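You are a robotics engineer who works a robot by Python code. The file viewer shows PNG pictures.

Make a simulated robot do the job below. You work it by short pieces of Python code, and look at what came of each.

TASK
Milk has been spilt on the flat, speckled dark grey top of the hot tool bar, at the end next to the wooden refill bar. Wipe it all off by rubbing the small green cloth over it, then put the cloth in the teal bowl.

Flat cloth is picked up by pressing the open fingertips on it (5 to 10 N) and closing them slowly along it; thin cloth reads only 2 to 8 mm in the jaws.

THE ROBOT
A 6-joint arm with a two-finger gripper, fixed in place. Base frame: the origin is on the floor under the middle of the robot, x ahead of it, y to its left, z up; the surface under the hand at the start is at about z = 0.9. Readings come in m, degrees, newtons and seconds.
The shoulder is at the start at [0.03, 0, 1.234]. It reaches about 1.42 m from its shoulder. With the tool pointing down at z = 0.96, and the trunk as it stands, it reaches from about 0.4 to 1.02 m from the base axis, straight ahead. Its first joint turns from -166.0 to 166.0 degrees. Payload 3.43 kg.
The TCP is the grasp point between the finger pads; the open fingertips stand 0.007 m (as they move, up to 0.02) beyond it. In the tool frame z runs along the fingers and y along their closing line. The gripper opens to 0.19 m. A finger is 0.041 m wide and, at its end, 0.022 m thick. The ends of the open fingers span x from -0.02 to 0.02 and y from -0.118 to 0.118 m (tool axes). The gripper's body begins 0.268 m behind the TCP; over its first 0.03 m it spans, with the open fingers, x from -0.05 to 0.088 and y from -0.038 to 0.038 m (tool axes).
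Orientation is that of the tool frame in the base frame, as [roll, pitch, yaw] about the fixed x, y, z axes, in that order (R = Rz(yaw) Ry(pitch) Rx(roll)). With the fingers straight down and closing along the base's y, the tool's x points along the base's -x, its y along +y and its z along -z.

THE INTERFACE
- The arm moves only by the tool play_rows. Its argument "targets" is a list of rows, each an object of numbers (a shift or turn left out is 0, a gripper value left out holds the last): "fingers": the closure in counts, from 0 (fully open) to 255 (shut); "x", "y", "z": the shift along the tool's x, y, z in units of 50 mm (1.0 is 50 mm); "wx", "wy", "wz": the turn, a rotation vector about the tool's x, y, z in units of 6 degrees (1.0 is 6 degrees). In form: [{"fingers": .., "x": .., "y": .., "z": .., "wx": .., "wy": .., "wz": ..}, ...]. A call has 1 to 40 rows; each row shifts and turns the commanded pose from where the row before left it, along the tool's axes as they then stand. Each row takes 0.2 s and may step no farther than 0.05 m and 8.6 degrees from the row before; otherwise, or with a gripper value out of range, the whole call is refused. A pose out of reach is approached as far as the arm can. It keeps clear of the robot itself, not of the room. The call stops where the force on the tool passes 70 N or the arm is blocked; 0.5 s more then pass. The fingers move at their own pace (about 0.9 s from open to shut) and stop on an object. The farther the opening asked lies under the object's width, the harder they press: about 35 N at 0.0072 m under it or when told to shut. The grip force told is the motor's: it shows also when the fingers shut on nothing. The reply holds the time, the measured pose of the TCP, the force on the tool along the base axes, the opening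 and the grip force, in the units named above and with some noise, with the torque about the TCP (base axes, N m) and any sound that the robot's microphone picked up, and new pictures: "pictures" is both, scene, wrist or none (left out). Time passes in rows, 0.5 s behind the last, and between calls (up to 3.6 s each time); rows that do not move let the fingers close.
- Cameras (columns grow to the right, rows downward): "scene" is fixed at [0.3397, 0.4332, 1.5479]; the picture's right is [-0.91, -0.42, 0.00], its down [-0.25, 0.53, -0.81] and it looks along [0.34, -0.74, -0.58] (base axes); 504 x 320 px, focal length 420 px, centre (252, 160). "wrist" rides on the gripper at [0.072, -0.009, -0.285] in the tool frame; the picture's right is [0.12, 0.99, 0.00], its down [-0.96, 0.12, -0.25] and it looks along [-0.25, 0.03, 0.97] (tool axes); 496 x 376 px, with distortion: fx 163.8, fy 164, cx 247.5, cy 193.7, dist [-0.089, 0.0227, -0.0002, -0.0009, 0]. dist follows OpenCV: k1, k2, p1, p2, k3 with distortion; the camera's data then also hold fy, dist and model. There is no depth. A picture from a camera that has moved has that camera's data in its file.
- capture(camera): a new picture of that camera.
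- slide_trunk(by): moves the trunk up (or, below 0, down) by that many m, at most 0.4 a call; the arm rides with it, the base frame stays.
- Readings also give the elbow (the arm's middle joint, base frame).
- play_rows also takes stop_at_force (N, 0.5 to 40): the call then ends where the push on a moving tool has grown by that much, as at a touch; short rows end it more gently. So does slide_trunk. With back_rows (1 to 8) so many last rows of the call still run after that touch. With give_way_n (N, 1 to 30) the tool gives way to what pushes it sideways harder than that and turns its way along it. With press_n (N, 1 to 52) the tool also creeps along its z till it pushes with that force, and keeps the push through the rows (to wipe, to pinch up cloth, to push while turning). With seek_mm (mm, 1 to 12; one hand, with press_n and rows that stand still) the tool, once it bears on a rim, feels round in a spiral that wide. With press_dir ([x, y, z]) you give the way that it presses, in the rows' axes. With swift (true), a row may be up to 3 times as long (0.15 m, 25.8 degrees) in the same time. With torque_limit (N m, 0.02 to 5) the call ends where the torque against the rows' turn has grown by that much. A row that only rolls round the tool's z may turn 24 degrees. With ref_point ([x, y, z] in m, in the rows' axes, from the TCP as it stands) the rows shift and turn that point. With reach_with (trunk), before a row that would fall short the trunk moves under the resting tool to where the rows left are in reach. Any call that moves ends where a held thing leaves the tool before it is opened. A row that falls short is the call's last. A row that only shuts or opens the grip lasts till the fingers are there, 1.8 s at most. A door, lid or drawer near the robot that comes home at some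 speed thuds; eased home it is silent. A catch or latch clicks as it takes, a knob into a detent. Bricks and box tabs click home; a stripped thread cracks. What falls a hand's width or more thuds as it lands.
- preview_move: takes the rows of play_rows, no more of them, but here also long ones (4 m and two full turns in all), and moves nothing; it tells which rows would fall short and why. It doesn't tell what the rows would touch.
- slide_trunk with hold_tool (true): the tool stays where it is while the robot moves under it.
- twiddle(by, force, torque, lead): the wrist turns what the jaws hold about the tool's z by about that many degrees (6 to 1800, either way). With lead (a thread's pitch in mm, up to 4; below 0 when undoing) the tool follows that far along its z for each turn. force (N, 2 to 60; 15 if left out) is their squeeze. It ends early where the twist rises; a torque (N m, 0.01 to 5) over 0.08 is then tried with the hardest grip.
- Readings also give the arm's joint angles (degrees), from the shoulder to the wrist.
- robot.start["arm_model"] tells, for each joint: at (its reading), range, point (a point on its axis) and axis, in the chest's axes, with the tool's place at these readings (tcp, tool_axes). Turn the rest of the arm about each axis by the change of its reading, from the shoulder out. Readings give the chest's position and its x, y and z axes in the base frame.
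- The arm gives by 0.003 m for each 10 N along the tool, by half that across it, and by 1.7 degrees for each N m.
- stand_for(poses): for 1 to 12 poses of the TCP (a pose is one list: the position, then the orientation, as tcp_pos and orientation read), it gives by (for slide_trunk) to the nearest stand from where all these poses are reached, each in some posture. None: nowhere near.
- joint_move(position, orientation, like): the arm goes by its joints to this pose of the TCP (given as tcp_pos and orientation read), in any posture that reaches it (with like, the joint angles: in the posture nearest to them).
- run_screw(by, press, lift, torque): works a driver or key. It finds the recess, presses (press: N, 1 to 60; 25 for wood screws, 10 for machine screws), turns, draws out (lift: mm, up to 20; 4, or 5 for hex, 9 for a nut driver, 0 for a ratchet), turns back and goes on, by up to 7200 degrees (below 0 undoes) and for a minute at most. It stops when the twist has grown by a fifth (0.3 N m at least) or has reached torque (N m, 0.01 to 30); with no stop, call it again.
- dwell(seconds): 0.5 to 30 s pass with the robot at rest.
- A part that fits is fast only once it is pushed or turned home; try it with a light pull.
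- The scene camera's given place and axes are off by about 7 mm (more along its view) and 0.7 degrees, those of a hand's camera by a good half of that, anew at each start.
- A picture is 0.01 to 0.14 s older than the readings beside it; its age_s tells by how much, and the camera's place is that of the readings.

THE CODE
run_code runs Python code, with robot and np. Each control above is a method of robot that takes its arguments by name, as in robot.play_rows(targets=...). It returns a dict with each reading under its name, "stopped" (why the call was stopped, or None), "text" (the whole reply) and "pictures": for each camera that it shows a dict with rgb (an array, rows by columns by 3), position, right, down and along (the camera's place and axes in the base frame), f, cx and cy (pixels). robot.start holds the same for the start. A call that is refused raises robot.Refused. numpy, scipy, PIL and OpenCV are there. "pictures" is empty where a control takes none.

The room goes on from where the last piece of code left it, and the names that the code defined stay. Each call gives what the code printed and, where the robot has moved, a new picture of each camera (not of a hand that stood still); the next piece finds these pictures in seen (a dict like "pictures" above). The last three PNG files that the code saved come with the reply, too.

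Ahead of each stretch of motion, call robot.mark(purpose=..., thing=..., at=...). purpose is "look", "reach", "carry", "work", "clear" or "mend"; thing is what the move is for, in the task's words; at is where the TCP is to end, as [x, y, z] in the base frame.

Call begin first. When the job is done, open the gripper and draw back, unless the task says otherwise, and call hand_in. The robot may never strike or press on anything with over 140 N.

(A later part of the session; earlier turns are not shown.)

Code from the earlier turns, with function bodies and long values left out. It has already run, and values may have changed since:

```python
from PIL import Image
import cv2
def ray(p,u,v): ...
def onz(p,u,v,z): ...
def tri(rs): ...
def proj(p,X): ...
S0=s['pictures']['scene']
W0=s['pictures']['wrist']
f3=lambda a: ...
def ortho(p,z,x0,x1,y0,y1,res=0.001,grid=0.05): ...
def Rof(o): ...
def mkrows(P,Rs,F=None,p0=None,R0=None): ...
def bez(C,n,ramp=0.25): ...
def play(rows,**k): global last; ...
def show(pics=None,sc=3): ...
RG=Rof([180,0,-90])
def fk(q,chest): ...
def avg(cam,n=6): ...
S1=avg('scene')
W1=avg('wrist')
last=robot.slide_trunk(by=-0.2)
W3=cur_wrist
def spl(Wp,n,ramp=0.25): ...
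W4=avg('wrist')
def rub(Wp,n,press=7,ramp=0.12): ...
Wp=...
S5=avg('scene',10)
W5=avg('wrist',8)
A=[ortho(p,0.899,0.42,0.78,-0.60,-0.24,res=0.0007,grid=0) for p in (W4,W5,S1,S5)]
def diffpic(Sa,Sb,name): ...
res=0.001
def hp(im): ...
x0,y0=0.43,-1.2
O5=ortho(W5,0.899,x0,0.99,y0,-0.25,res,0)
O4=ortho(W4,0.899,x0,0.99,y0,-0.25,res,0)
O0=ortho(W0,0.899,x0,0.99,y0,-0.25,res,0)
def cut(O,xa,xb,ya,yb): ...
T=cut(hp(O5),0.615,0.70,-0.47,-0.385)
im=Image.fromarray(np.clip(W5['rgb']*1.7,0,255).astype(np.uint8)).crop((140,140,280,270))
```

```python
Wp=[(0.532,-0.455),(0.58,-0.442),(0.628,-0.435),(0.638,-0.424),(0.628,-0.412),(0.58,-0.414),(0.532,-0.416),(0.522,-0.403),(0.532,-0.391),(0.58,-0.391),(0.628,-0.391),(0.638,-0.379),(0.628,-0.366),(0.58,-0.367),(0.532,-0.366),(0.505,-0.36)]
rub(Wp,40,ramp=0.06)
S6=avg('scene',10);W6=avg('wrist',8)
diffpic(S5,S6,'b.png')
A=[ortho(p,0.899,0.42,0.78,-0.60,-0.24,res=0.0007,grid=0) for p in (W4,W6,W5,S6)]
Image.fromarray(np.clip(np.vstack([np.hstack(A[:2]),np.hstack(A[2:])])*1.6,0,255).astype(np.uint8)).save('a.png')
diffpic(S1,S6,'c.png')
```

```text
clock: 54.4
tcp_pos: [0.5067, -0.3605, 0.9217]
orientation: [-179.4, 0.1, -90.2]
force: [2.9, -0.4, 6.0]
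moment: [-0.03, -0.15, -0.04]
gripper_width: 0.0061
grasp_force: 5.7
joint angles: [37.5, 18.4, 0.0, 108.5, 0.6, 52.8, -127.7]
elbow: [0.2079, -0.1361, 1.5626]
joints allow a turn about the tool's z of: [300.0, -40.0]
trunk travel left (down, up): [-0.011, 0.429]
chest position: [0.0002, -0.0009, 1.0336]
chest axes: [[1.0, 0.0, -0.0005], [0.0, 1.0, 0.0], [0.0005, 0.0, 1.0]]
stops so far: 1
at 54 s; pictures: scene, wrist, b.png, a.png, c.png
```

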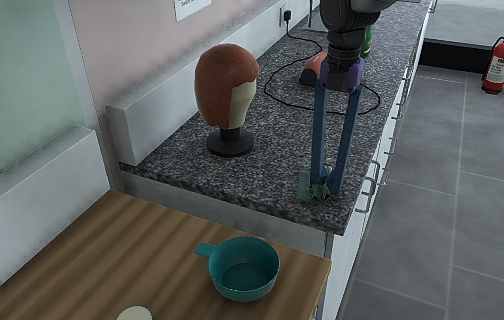

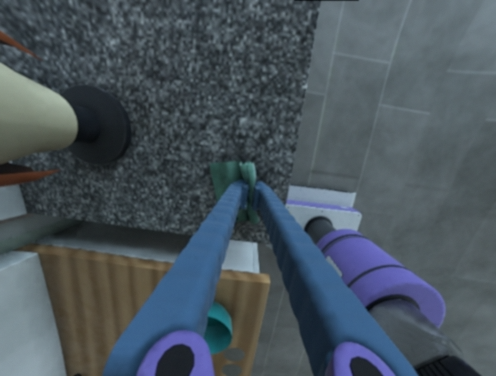

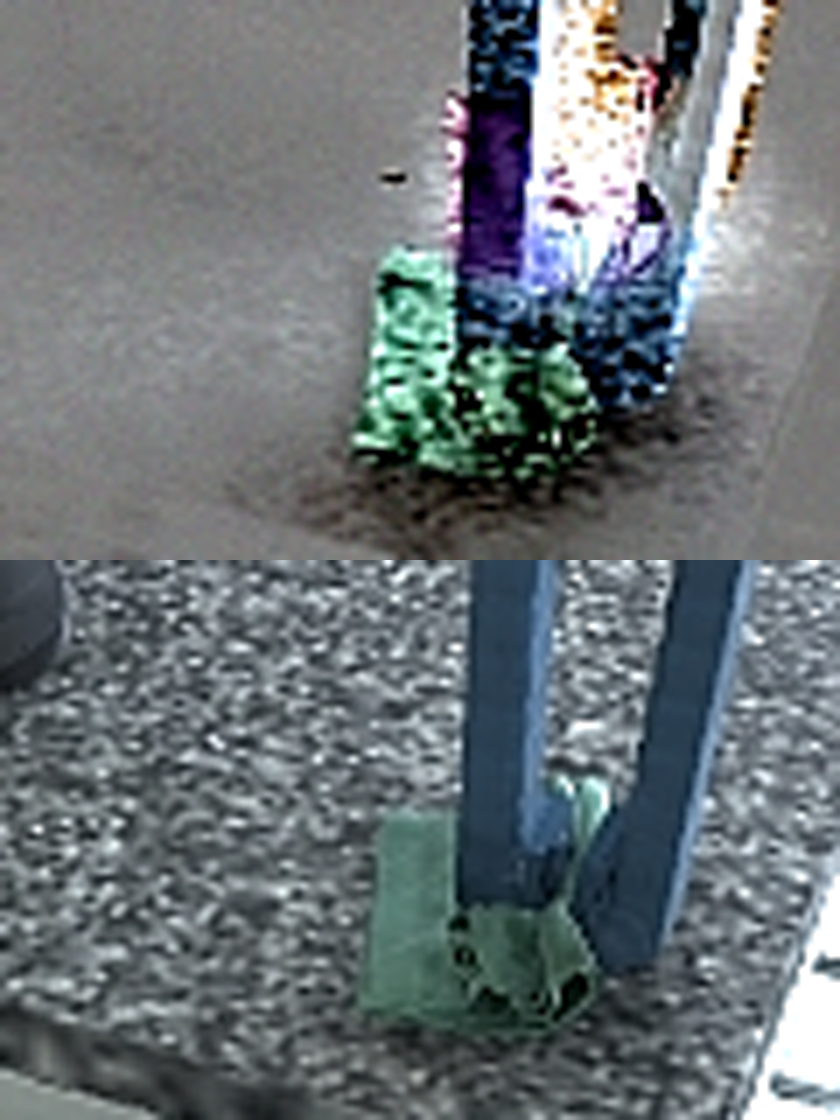

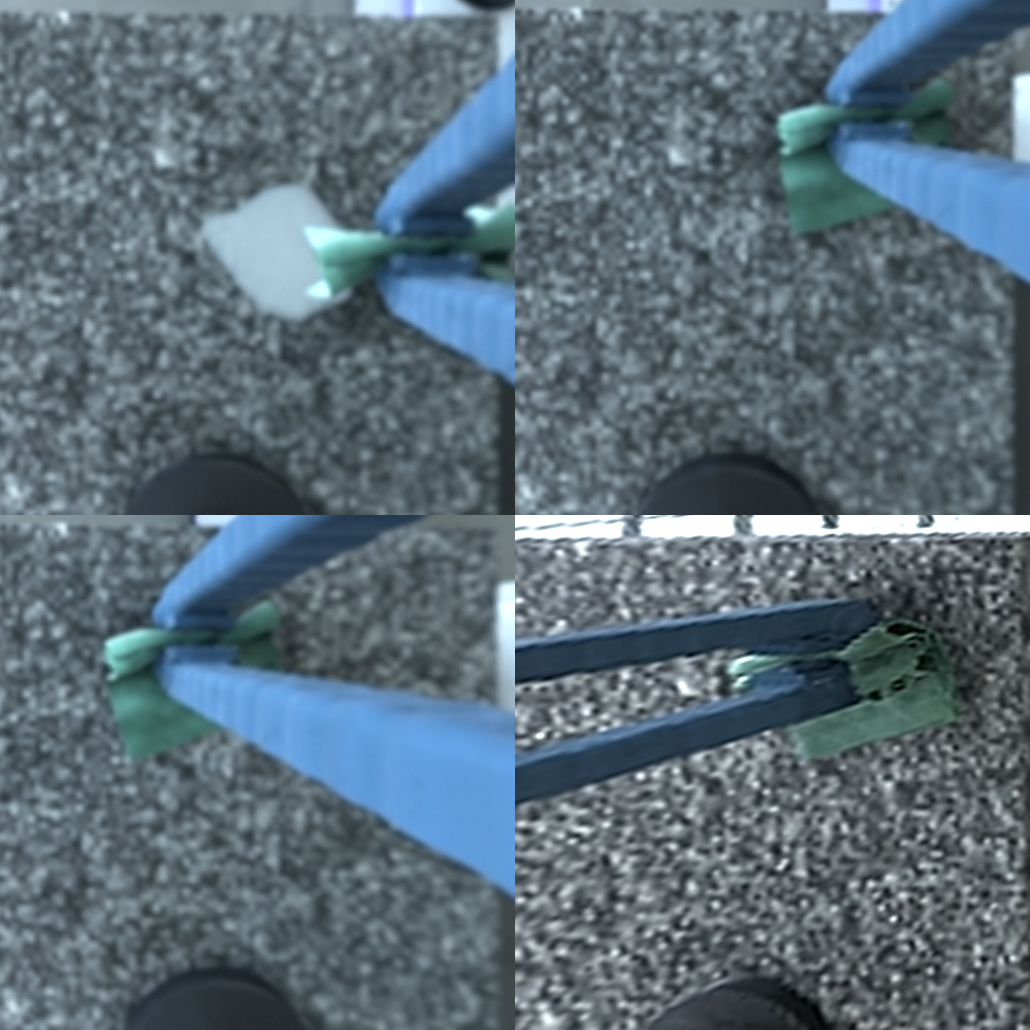

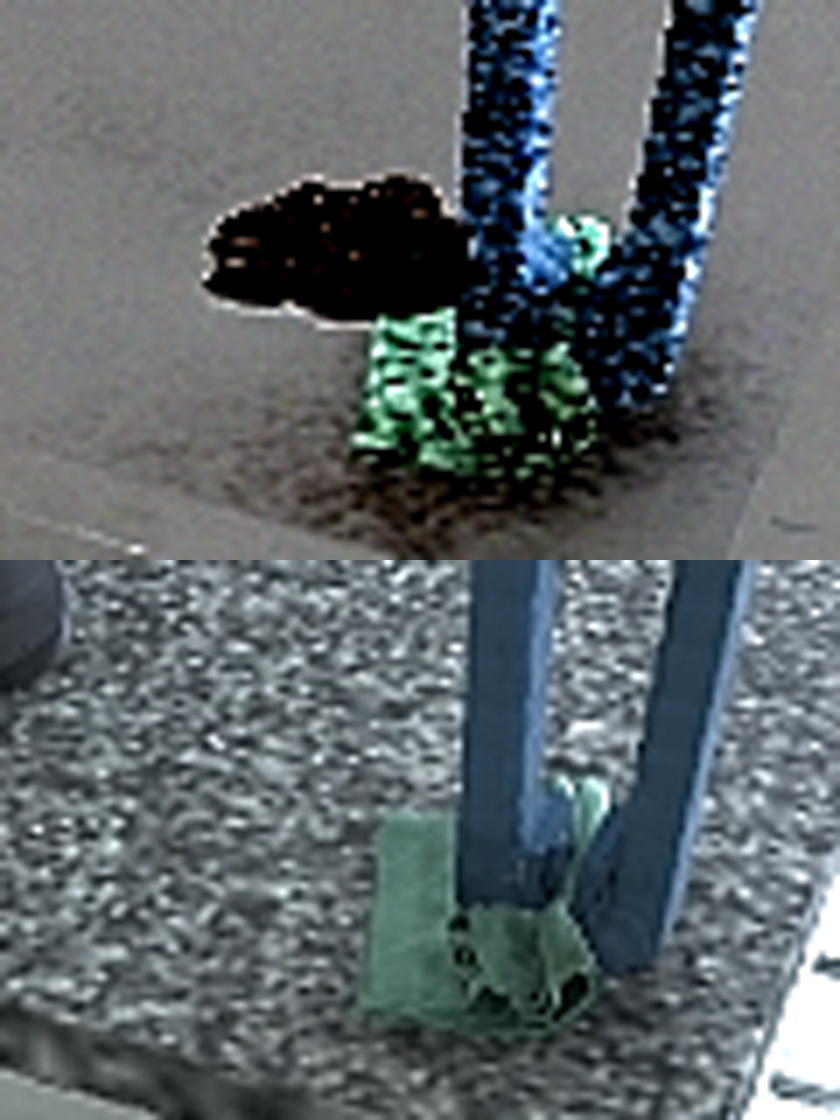

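```python
print(onz(S6,300.7,160,0.899))
A=[ortho(p,0.899,0.54,0.66,-0.49,-0.37,res=0.00025,grid=0) for p in (W4,W5,W6,S1,S5,S6)]
Image.fromarray(np.clip(np.vstack([np.hstack(A[:3]),np.hstack(A[3:])])*1.7,0,255).astype(np.uint8)).save('a.png')
for p in (S1,S5,S6): print(p['rgb'][157:164,296:307].mean(2).round().astype(int))
# bowl rim
from scipy.optimize import least_squares
obs=[(S1,[(626,790),(660,730),(735,709),(805,732),(839,790),(800,853),(725,873),(655,848)]),(W3,[(1098,630),(1130,555),(1210,508),(1270,525),(1297,590),(1250,675),(1165,712),(1115,680)]),(W1,[(880,540),(900,485),(955,464),(1005,490),(1016,530),(990,585),(940,605),(895,582)])]
def rr(v): return [np.linalg.norm(onz(p,*f3(a),v[2])[:2]-v[:2])-v[3] for p,L in obs for a in L]
r=least_squares(rr,[0.57,-0.03,0.95,0.065]);print(r.x,np.abs(r.fun).max())
B=np.array([onz(S1,*f3(a),0.903) for a in [(666,838),(690,800),(740,788),(790,803),(808,835)]])
print(least_squares(lambda v:np.linalg.norm(B[:,:2]-v[:2],axis=1)-v[2],[0.57,-0.03,0.045]).x)
```

```text
[ 0.6045 -0.4435  0.899 ]
[[ 65  61  59  57  54  37  39  72 119  61  47]
 [ 59  70 125  90  88  94  99 111 109  98  95]
 [ 75  73  62  59  64  71  48  53  76 117 115]
 [ 70  66  60  42  70  94  93  89  73  68 119]
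 [ 47 105 128 157 152 145 149 156 151 143  81]
 [161 147 145 142 146 142 135 134 132 132 129]
 [144 136 134 133 136 134 135 137 138 137 153]]
[[ 62  59  58  54  52  36  36  66 109  54  42]
 [ 58  69 120  86  84  89  92 103 101  86  81]
 [ 73  70  60  57  57  65  53  53  72 104  98]
 [ 69  69  65  63 105 127  99  74  63  74 106]
 [ 64  71  72  90  73  58  62 106  78  39  58]
 [ 54 106 139  95 113 100  59  66  97  76  80]
 [ 69  35  50  52  61  88  95  99  91  46  28]]
[[ 63  59  59  55  53  37  38  69 117  59  47]
 [ 60  69 121  88  86  93  97 109 107  96  95]
 [ 73  72  61  60  67  76  53  56  76 117 115]
 [ 70  70  69  51  48  66  63  81  65  82 127]
 [ 65  72  75  98  85  58  72 115  85  44  68]
 [ 54 110 142  99 120 105  64  71 105  88  96]
 [ 69  36  52  53  64  94 102 107 100  52  34]]
[ 0.5683 -0.0265  0.955   0.0643] 0.003636184471692179
[ 0.5662 -0.0252  0.0453]
at 54 s; pictures: a.png
```

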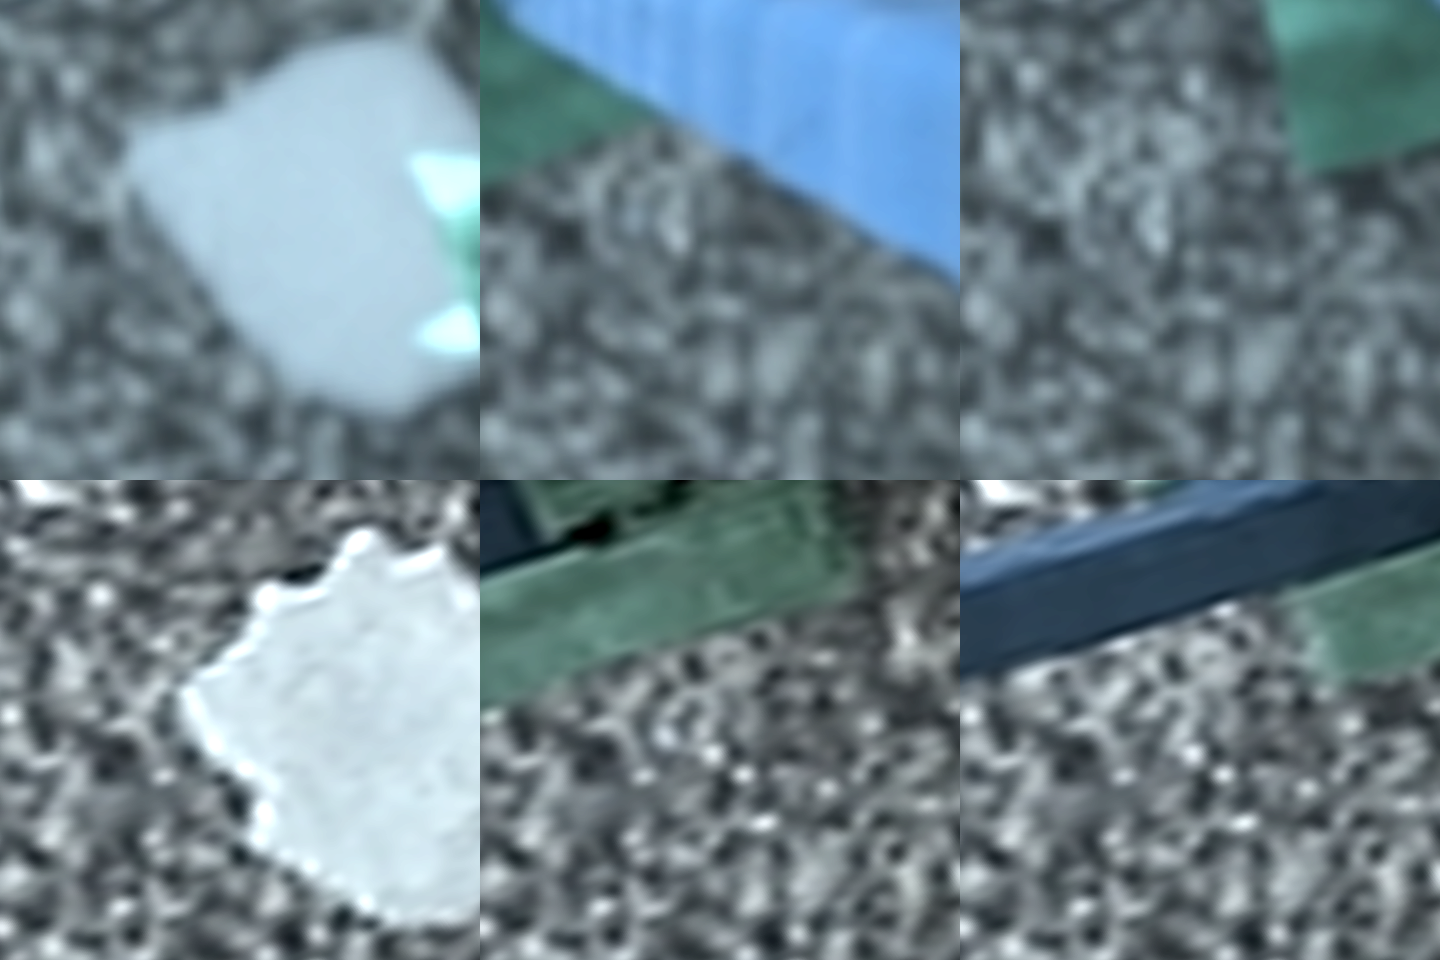

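```python
p0=np.array(last['tcp_pos']);g=np.array([0.566,-0.03,1.058])
P,sv=bez([p0,[0.51,-0.355,1.06],[0.53,-0.26,1.07],g],15,0.3)
print(P)
robot.mark(purpose='carry',thing='small green cloth, to the teal bowl',at=[0.568,-0.028,0.945])
play(mkrows(P,RG,F=[255]*len(P),R0=RG))
S7=avg('scene',10);W7=avg('wrist',8)
show({'scene':S7,'wrist':W7})
diffpic(S1,S7,'b.png')
```

```text
[[ 0.5068 -0.3603  0.9261]
 [ 0.5072 -0.3593  0.9391]
 [ 0.5083 -0.3558  0.9607]
 [ 0.5106 -0.3463  0.9897]
 [ 0.5155 -0.3235  1.0211]
 [ 0.5219 -0.2909  1.0418]
 [ 0.5288 -0.2539  1.0532]
 [ 0.5356 -0.2155  1.0588]
 [ 0.5422 -0.1768  1.0613]
 [ 0.5487 -0.1379  1.0617]
 [ 0.555  -0.0991  1.061 ]
 [ 0.5599 -0.0689  1.0599]
 [ 0.5633 -0.0473  1.0589]
 [ 0.5653 -0.0343  1.0582]
 [ 0.566  -0.03    1.058 ]]
clock: 57.8
tcp_pos: [0.5633, -0.0298, 1.0573]
orientation: [-180.0, 0.0, -90.2]
force: [0.2, 0.0, -0.5]
moment: [-0.01, 0.01, -0.02]
gripper_width: 0.0061
grasp_force: 5.2
joint angles: [3.3, 7.4, 0.0, 104.7, 0.0, 67.8, -93.2]
elbow: [0.1485, -0.0048, 1.5947]
joints allow a turn about the tool's z of: [260.0, -80.0]
trunk travel left (down, up): [-0.011, 0.429]
chest position: [0.0003, -0.0008, 1.0336]
chest axes: [[1.0, 0.0, -0.0006], [0.0, 1.0, -0.0001], [0.0006, 0.0001, 1.0]]
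stops so far: 1
at 59 s; pictures: scene, wrist, scene.png, wrist.png, b.png
```

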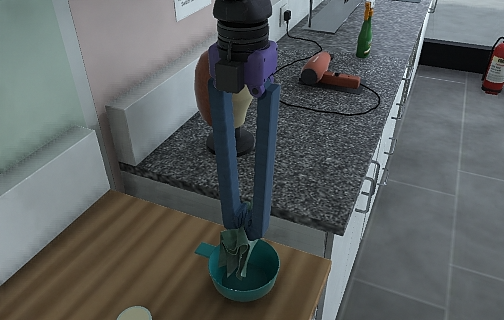

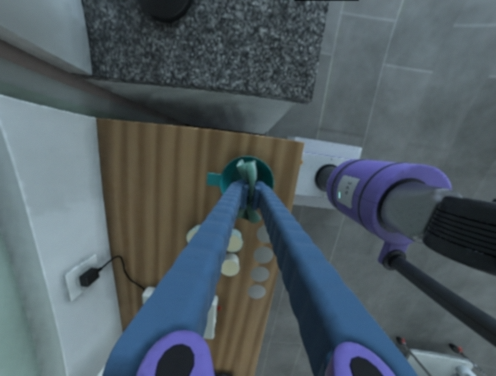

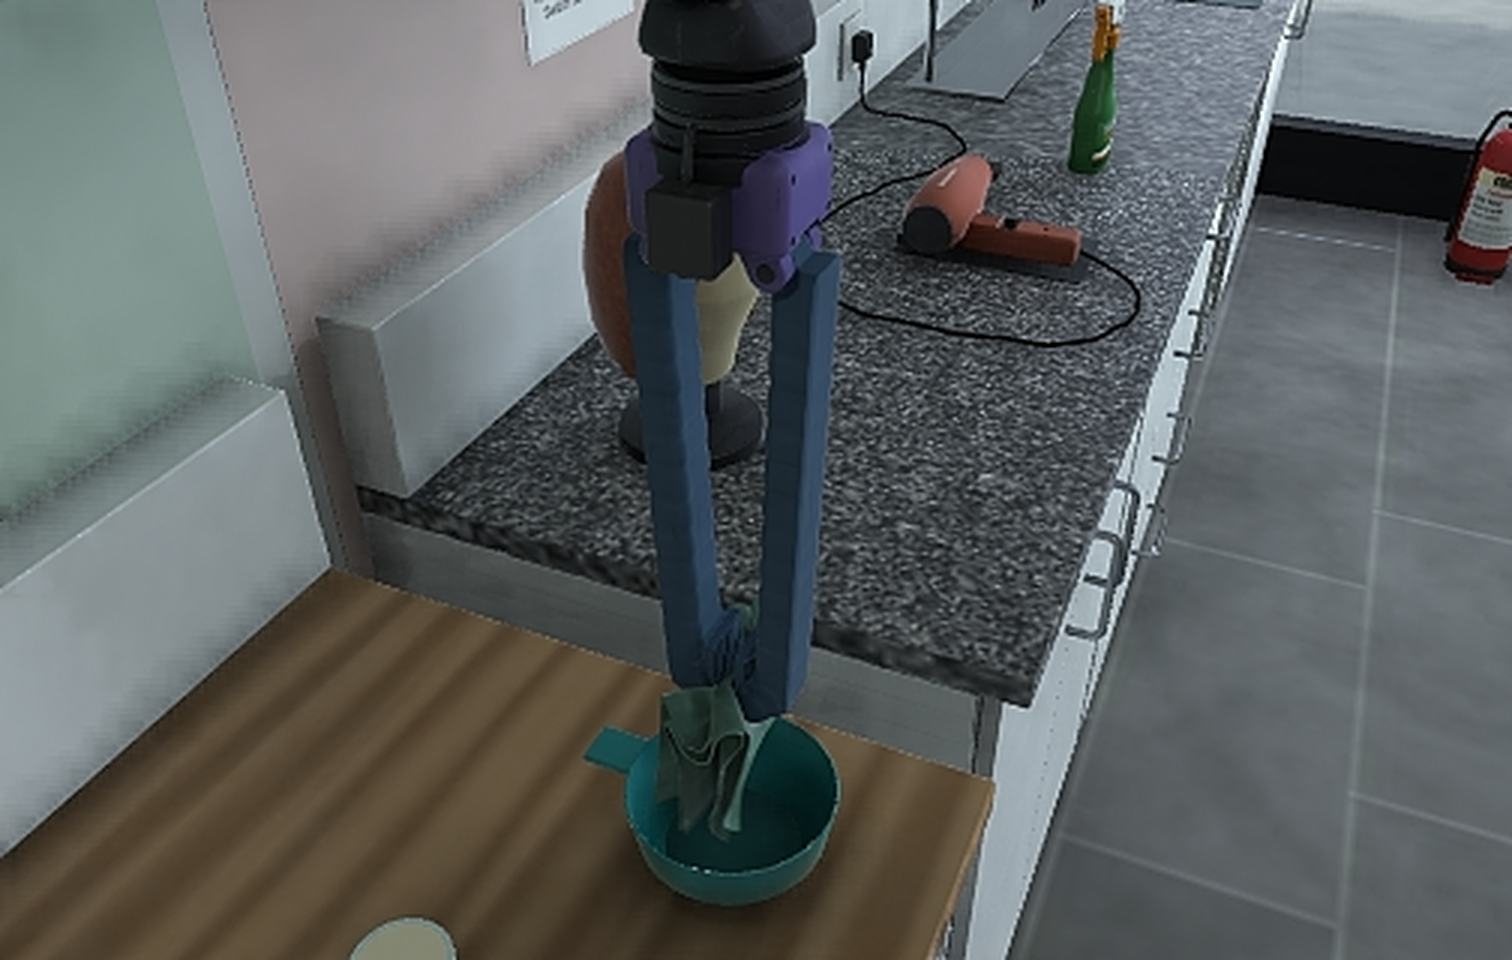

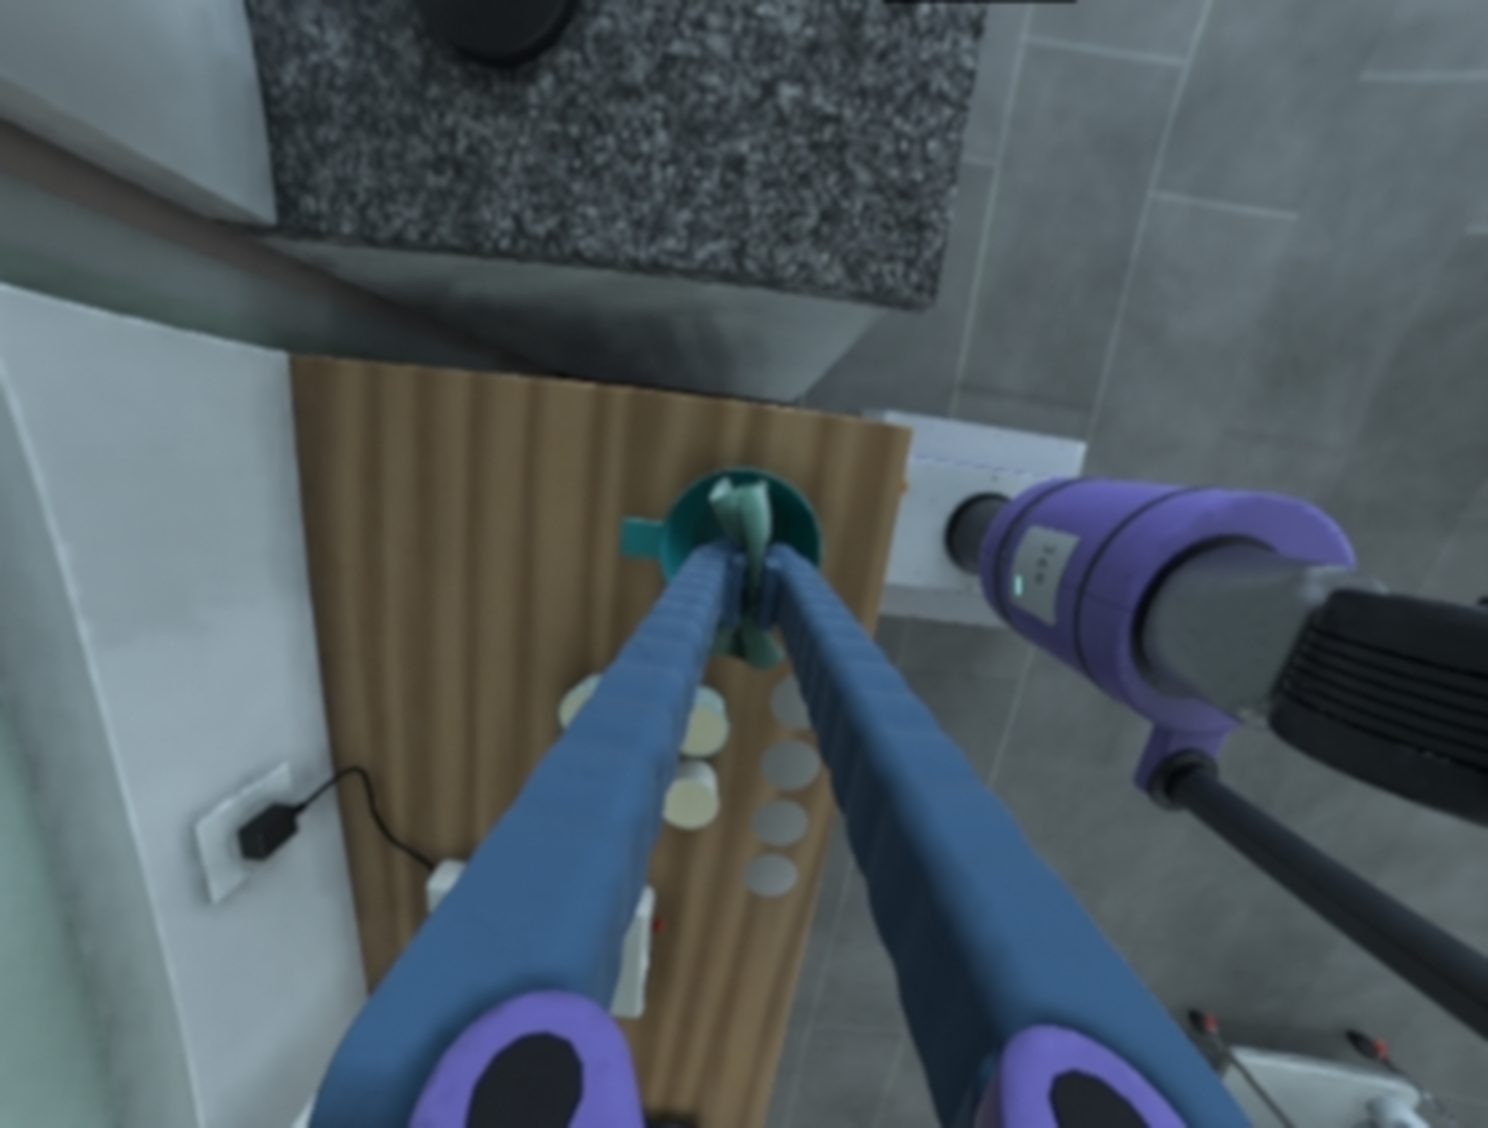

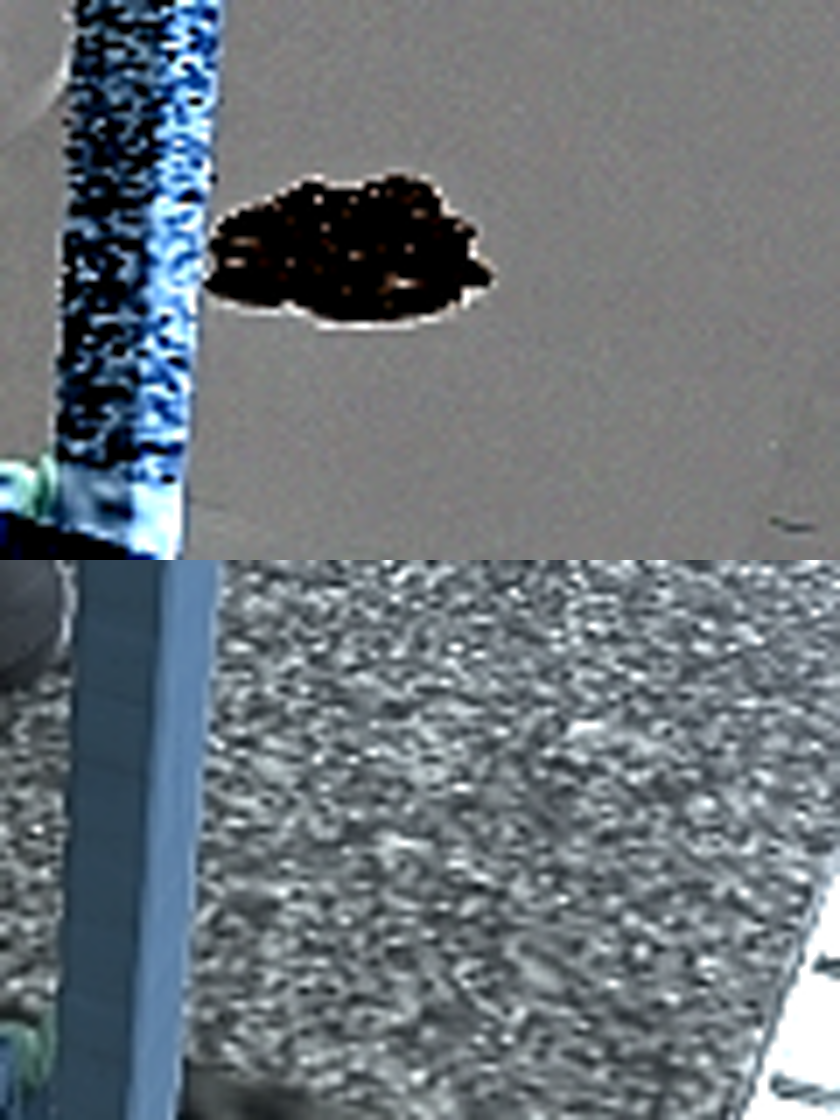

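```python
diffpic(S5,S7,'b.png')
for z in (0.965,0.975,0.985):
    print(z,[onz(S7,*f3(a),z)[:2] for a in [(657,803),(684,830),(720,838),(737,830)]])
rim=np.array([onz(S7,*f3(a),0.955)[:2] for a in obs[0][1]]);print(least_squares(lambda v:np.linalg.norm(rim-v[:2],axis=1)-v[2],[0.57,-0.03,0.06]).x)
rim=np.array([onz(W7,*f3(a),0.955)[:2] for a in [(660,550),(680,497),(740,468),(800,492),(821,545)]]);print(least_squares(lambda v:np.linalg.norm(rim-v[:2],axis=1)-v[2],[0.57,-0.03,0.06]).x)
print([onz(W7,*f3(a),1.05) for a in [(722,478),(767,482),(765,668)]])
im=Image.fromarray(np.clip(S7['rgb']*1.8,0,255).astype(np.uint8)).crop((185,190,295,310));im.resize((im.width*8,im.height*8),Image.BICUBIC).save('c.png')
```

```text
0.965 [array([0.5994, 0.0129]), array([0.576 , 0.0236]), array([0.5548, 0.02  ]), array([0.5485, 0.0108])]
0.975 [array([0.595 , 0.0201]), array([0.572 , 0.0306]), array([0.5511, 0.027 ]), array([0.5449, 0.018 ])]
0.985 [array([0.5905, 0.0273]), array([0.5679, 0.0376]), array([0.5474, 0.0341]), array([0.5413, 0.0253])]
[ 0.5694 -0.0252  0.0637]
[ 0.566  -0.031   0.0644]
[array([ 0.5833, -0.0904,  1.05  ]), array([ 0.557 , -0.0912,  1.05  ]), array([0.5432, 0.0252, 1.05  ])]
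at 59 s; pictures: b.png, c.png
```

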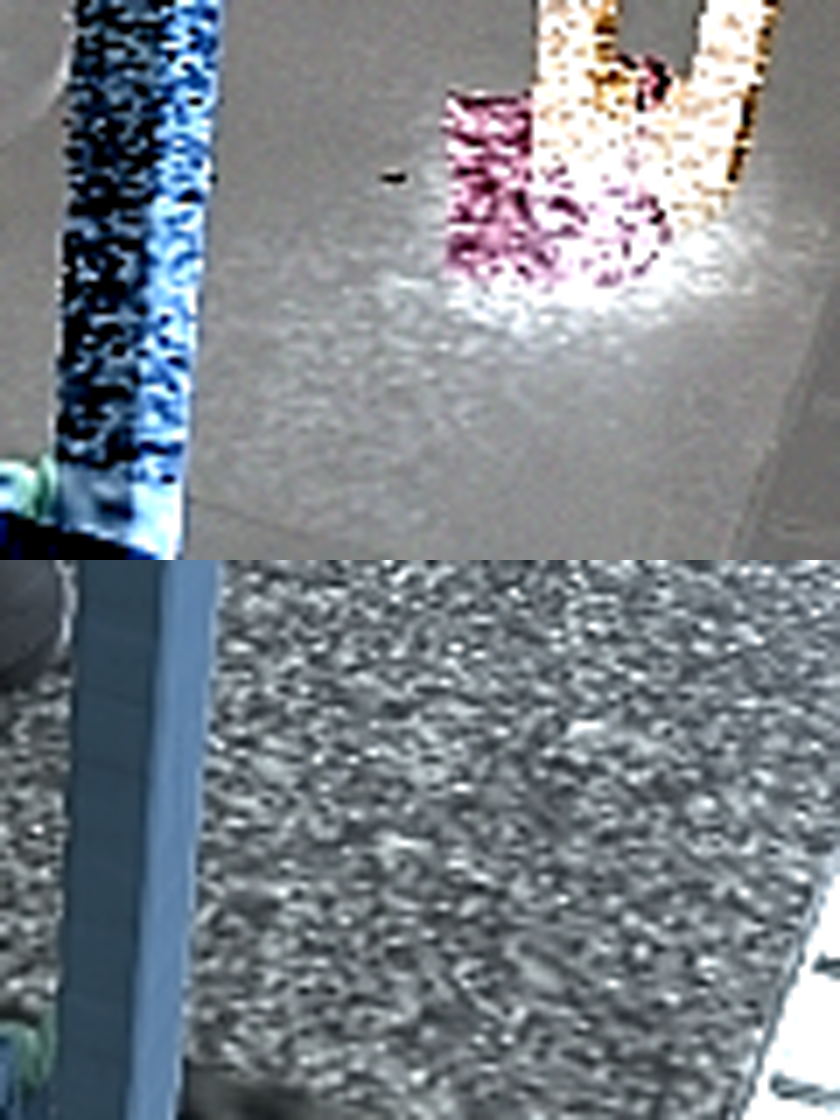

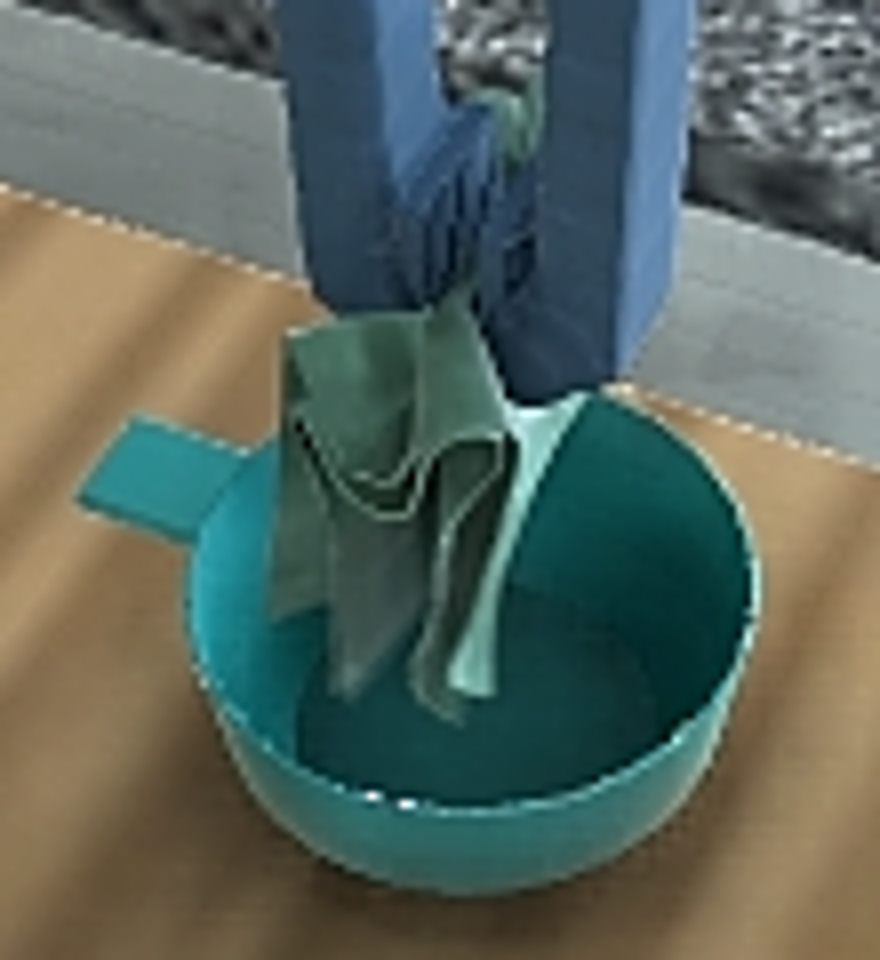

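```python
p0=np.array(last['tcp_pos']);g=np.array([0.564,-0.028,0.975])
P,sv=bez([p0,g],8,0.3)
play(mkrows(P,RG,F=[255]*len(P),R0=RG))
p0=np.array(last['tcp_pos']);g=np.array([0.566,-0.028,0.94])
P=[p0+(g-p0)*(i+1)/7 for i in range(7)]
play(mkrows(P,RG,R0=RG),stop_at_force=3)
show()
```

```text
clock: 61.3
tcp_pos: [0.5642, -0.0291, 0.9745]
orientation: [-180.0, 0.2, -90.1]
force: [-0.2, -0.6, -1.1]
moment: [-0.03, -0.01, 0.04]
gripper_width: 0.0061
grasp_force: 4.7
joint angles: [3.1, 10.5, 0.0, 112.3, 0.2, 57.1, -93.2]
elbow: [0.1756, -0.0084, 1.5874]
joints allow a turn about the tool's z of: [260.0, -80.0]
trunk travel left (down, up): [-0.011, 0.429]
chest position: [0.0003, -0.0009, 1.0336]
chest axes: [[1.0, 0.0, -0.0006], [0.0, 1.0, 0.0], [0.0006, 0.0, 1.0]]
stops so far: 1
clock: 63.3
tcp_pos: [0.5669, -0.0273, 0.9411]
orientation: [179.9, 0.2, -90.1]
force: [0.2, 0.8, -0.1]
moment: [0.04, 0.0, 0.0]
gripper_width: 0.0061
grasp_force: 5.5
joint angles: [3.0, 12.5, 0.0, 114.6, 0.2, 52.9, -93.0]
elbow: [0.1966, -0.0093, 1.582]
joints allow a turn about the tool's z of: [260.0, -80.0]
trunk travel left (down, up): [-0.011, 0.429]
chest position: [0.0004, -0.0009, 1.0336]
chest axes: [[1.0, 0.0, -0.0006], [0.0, 1.0, 0.0], [0.0006, 0.0, 1.0]]
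stops so far: 1
at 63 s; pictures: scene, wrist, scene.png, wrist.png
```

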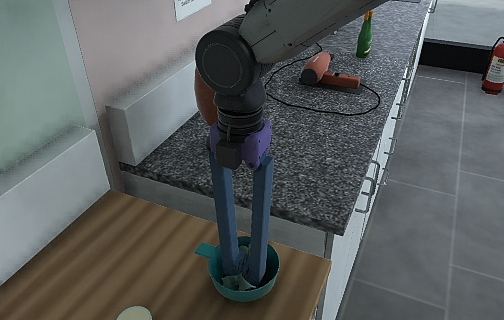

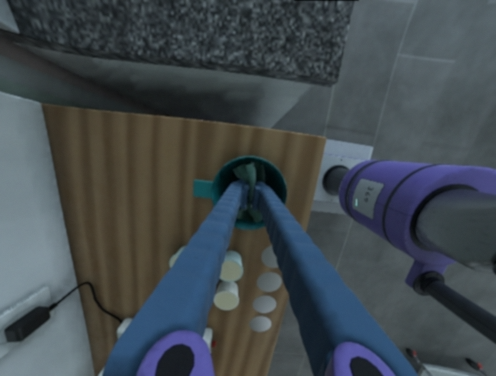

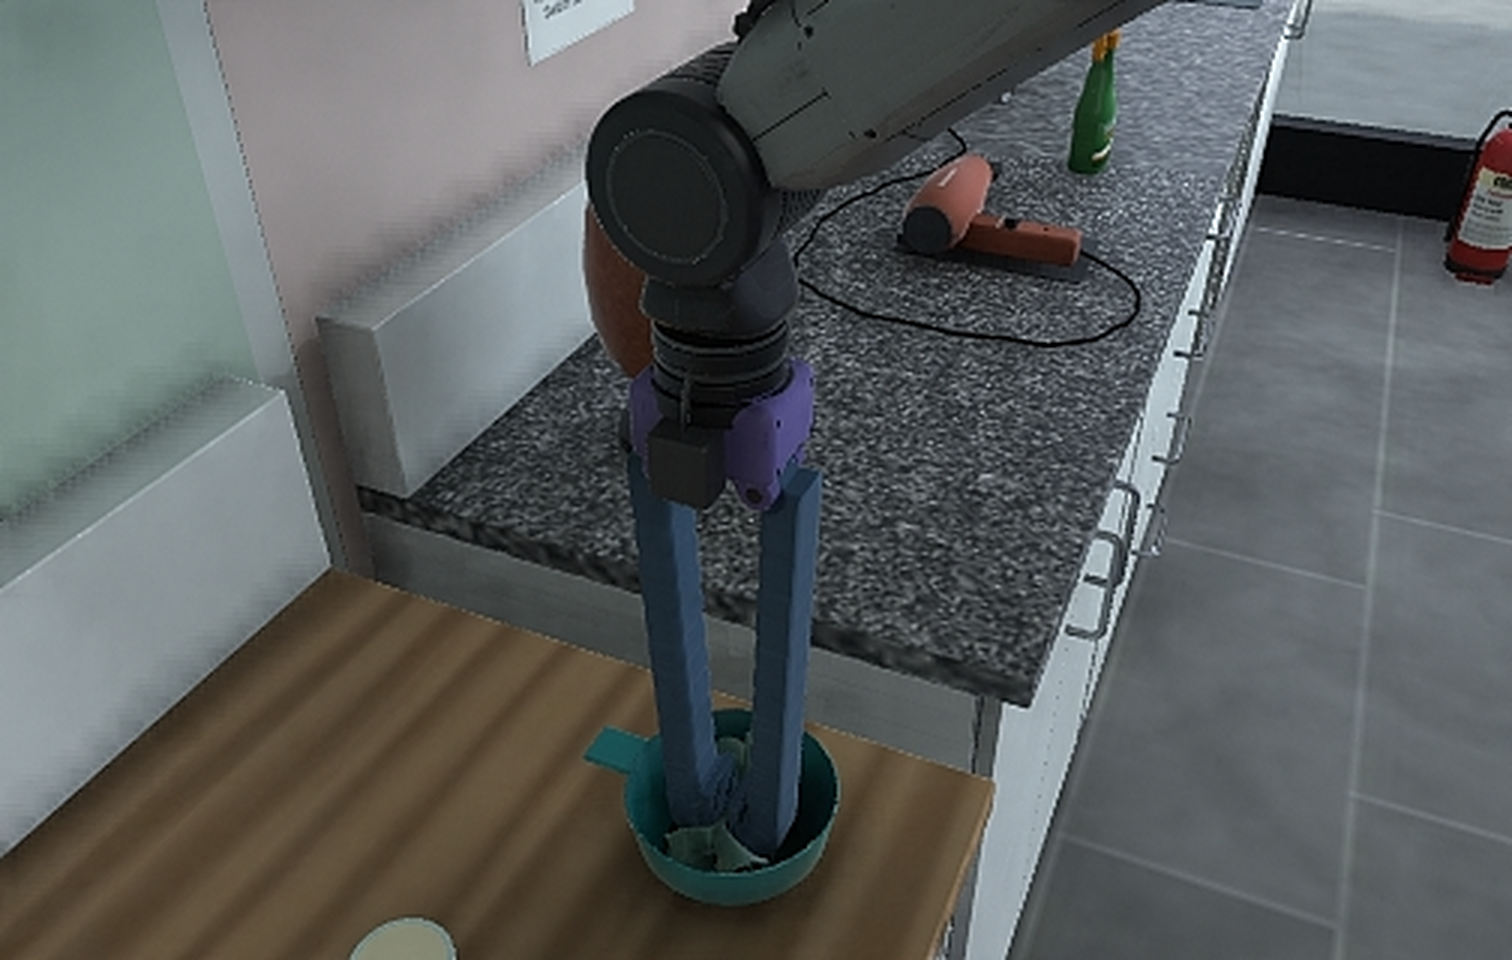

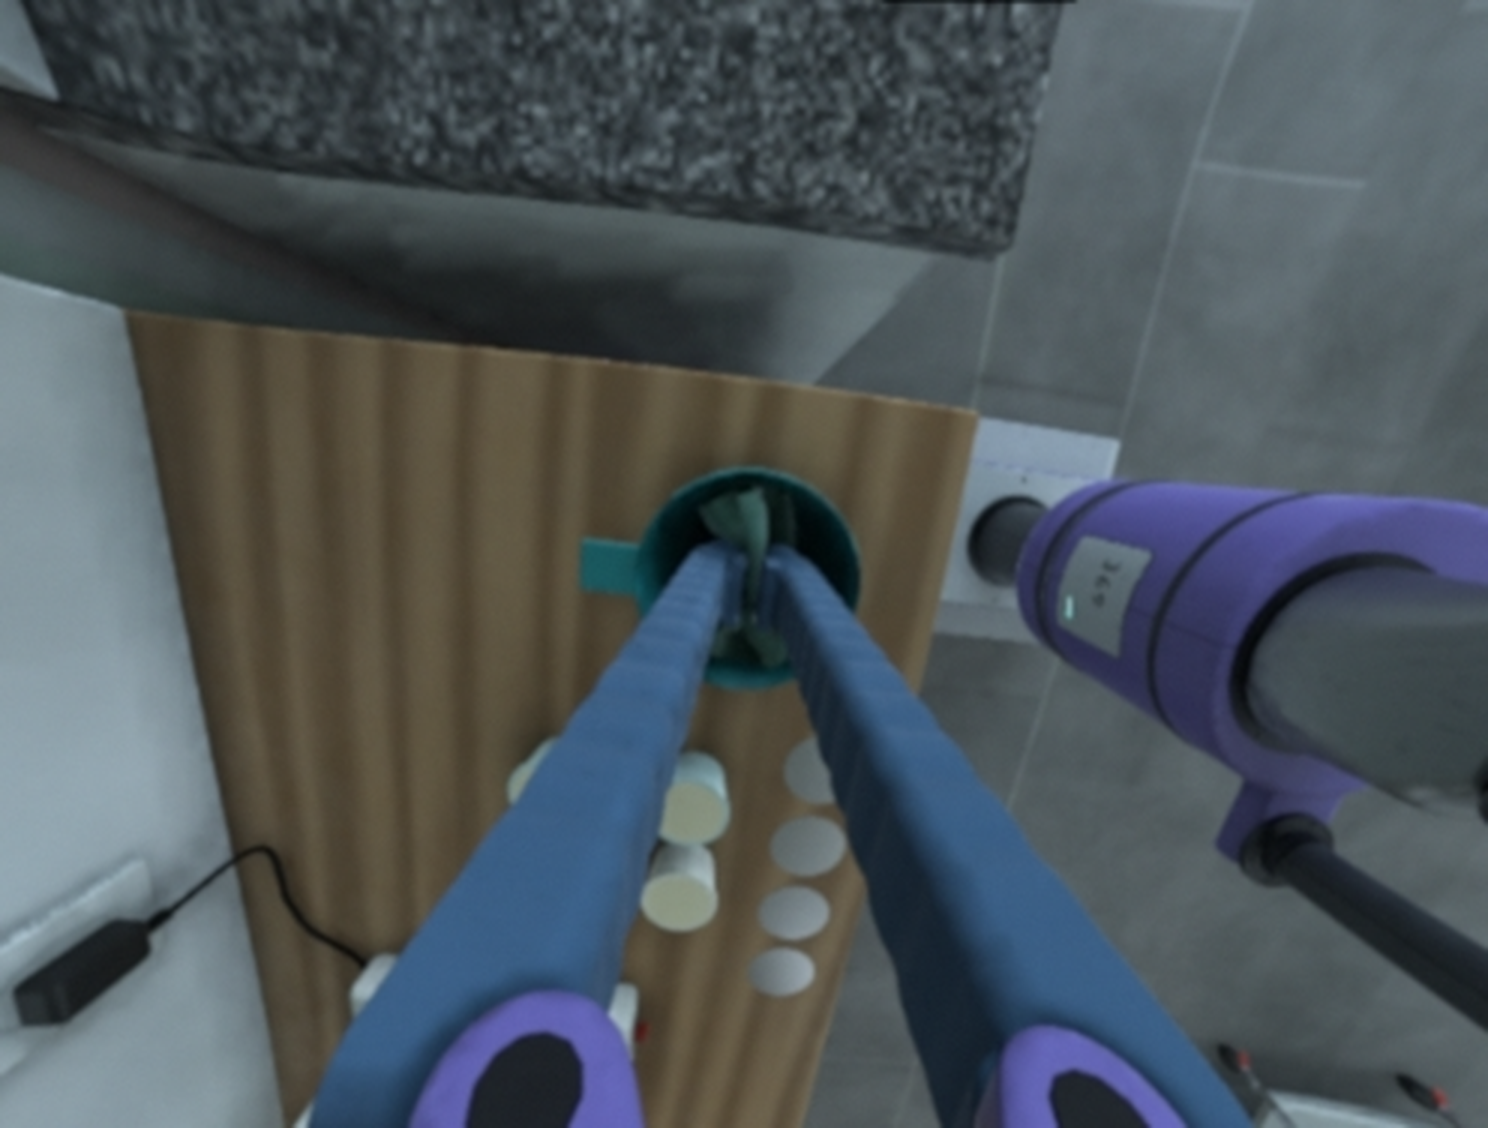

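```python
p0=np.array(last['tcp_pos']);g=np.array([0.47,-0.10,1.11])
robot.mark(purpose='clear',thing='small green cloth in the teal bowl',at=[float(v) for v in g])
P,sv=spl([p0,p0+[0,0,0.04],p0+[0,0,0.08],[0.535,-0.05,1.075],g],14,0.4)
F=[232,212,208]+[208 if p[2]<1.0 else int(np.interp(p[2],[1.0,1.1],[208,90])) for p in P]
P=[p0,p0,p0]+list(P)
play(mkrows(P,RG,F=F,R0=RG))
S8=avg('scene',8);W8=avg('wrist',6)
show({'scene':S8,'wrist':W8})
d=np.clip(128+(S8['rgb'].astype(float)*S0['rgb'][200:,:50].mean()/S8['rgb'][200:,:50].mean()-S0['rgb'])*3,0,255).astype(np.uint8)
Image.fromarray(d).resize((1512,960),Image.BICUBIC).save('b.png')
```

```text
clock: 67.5
tcp_pos: [0.47, -0.1002, 1.1092]
orientation: [-179.9, 0.2, -90.1]
force: [-0.8, 1.2, -1.0]
moment: [0.01, 0.02, 0.0]
gripper_width: 0.123
grasp_force: 0.1
joint angles: [13.0, -2.2, 0.0, 108.6, 0.2, 73.3, -103.0]
elbow: [0.0523, -0.0067, 1.6075]
joints allow a turn about the tool's z of: [270.0, -70.0]
trunk travel left (down, up): [-0.011, 0.429]
chest position: [0.0001, -0.001, 1.0336]
chest axes: [[1.0, 0.0, -0.0004], [0.0, 1.0, 0.0001], [0.0004, -0.0001, 1.0]]
stops so far: 1
at 68 s; pictures: scene, wrist, scene.png, wrist.png, b.png
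```

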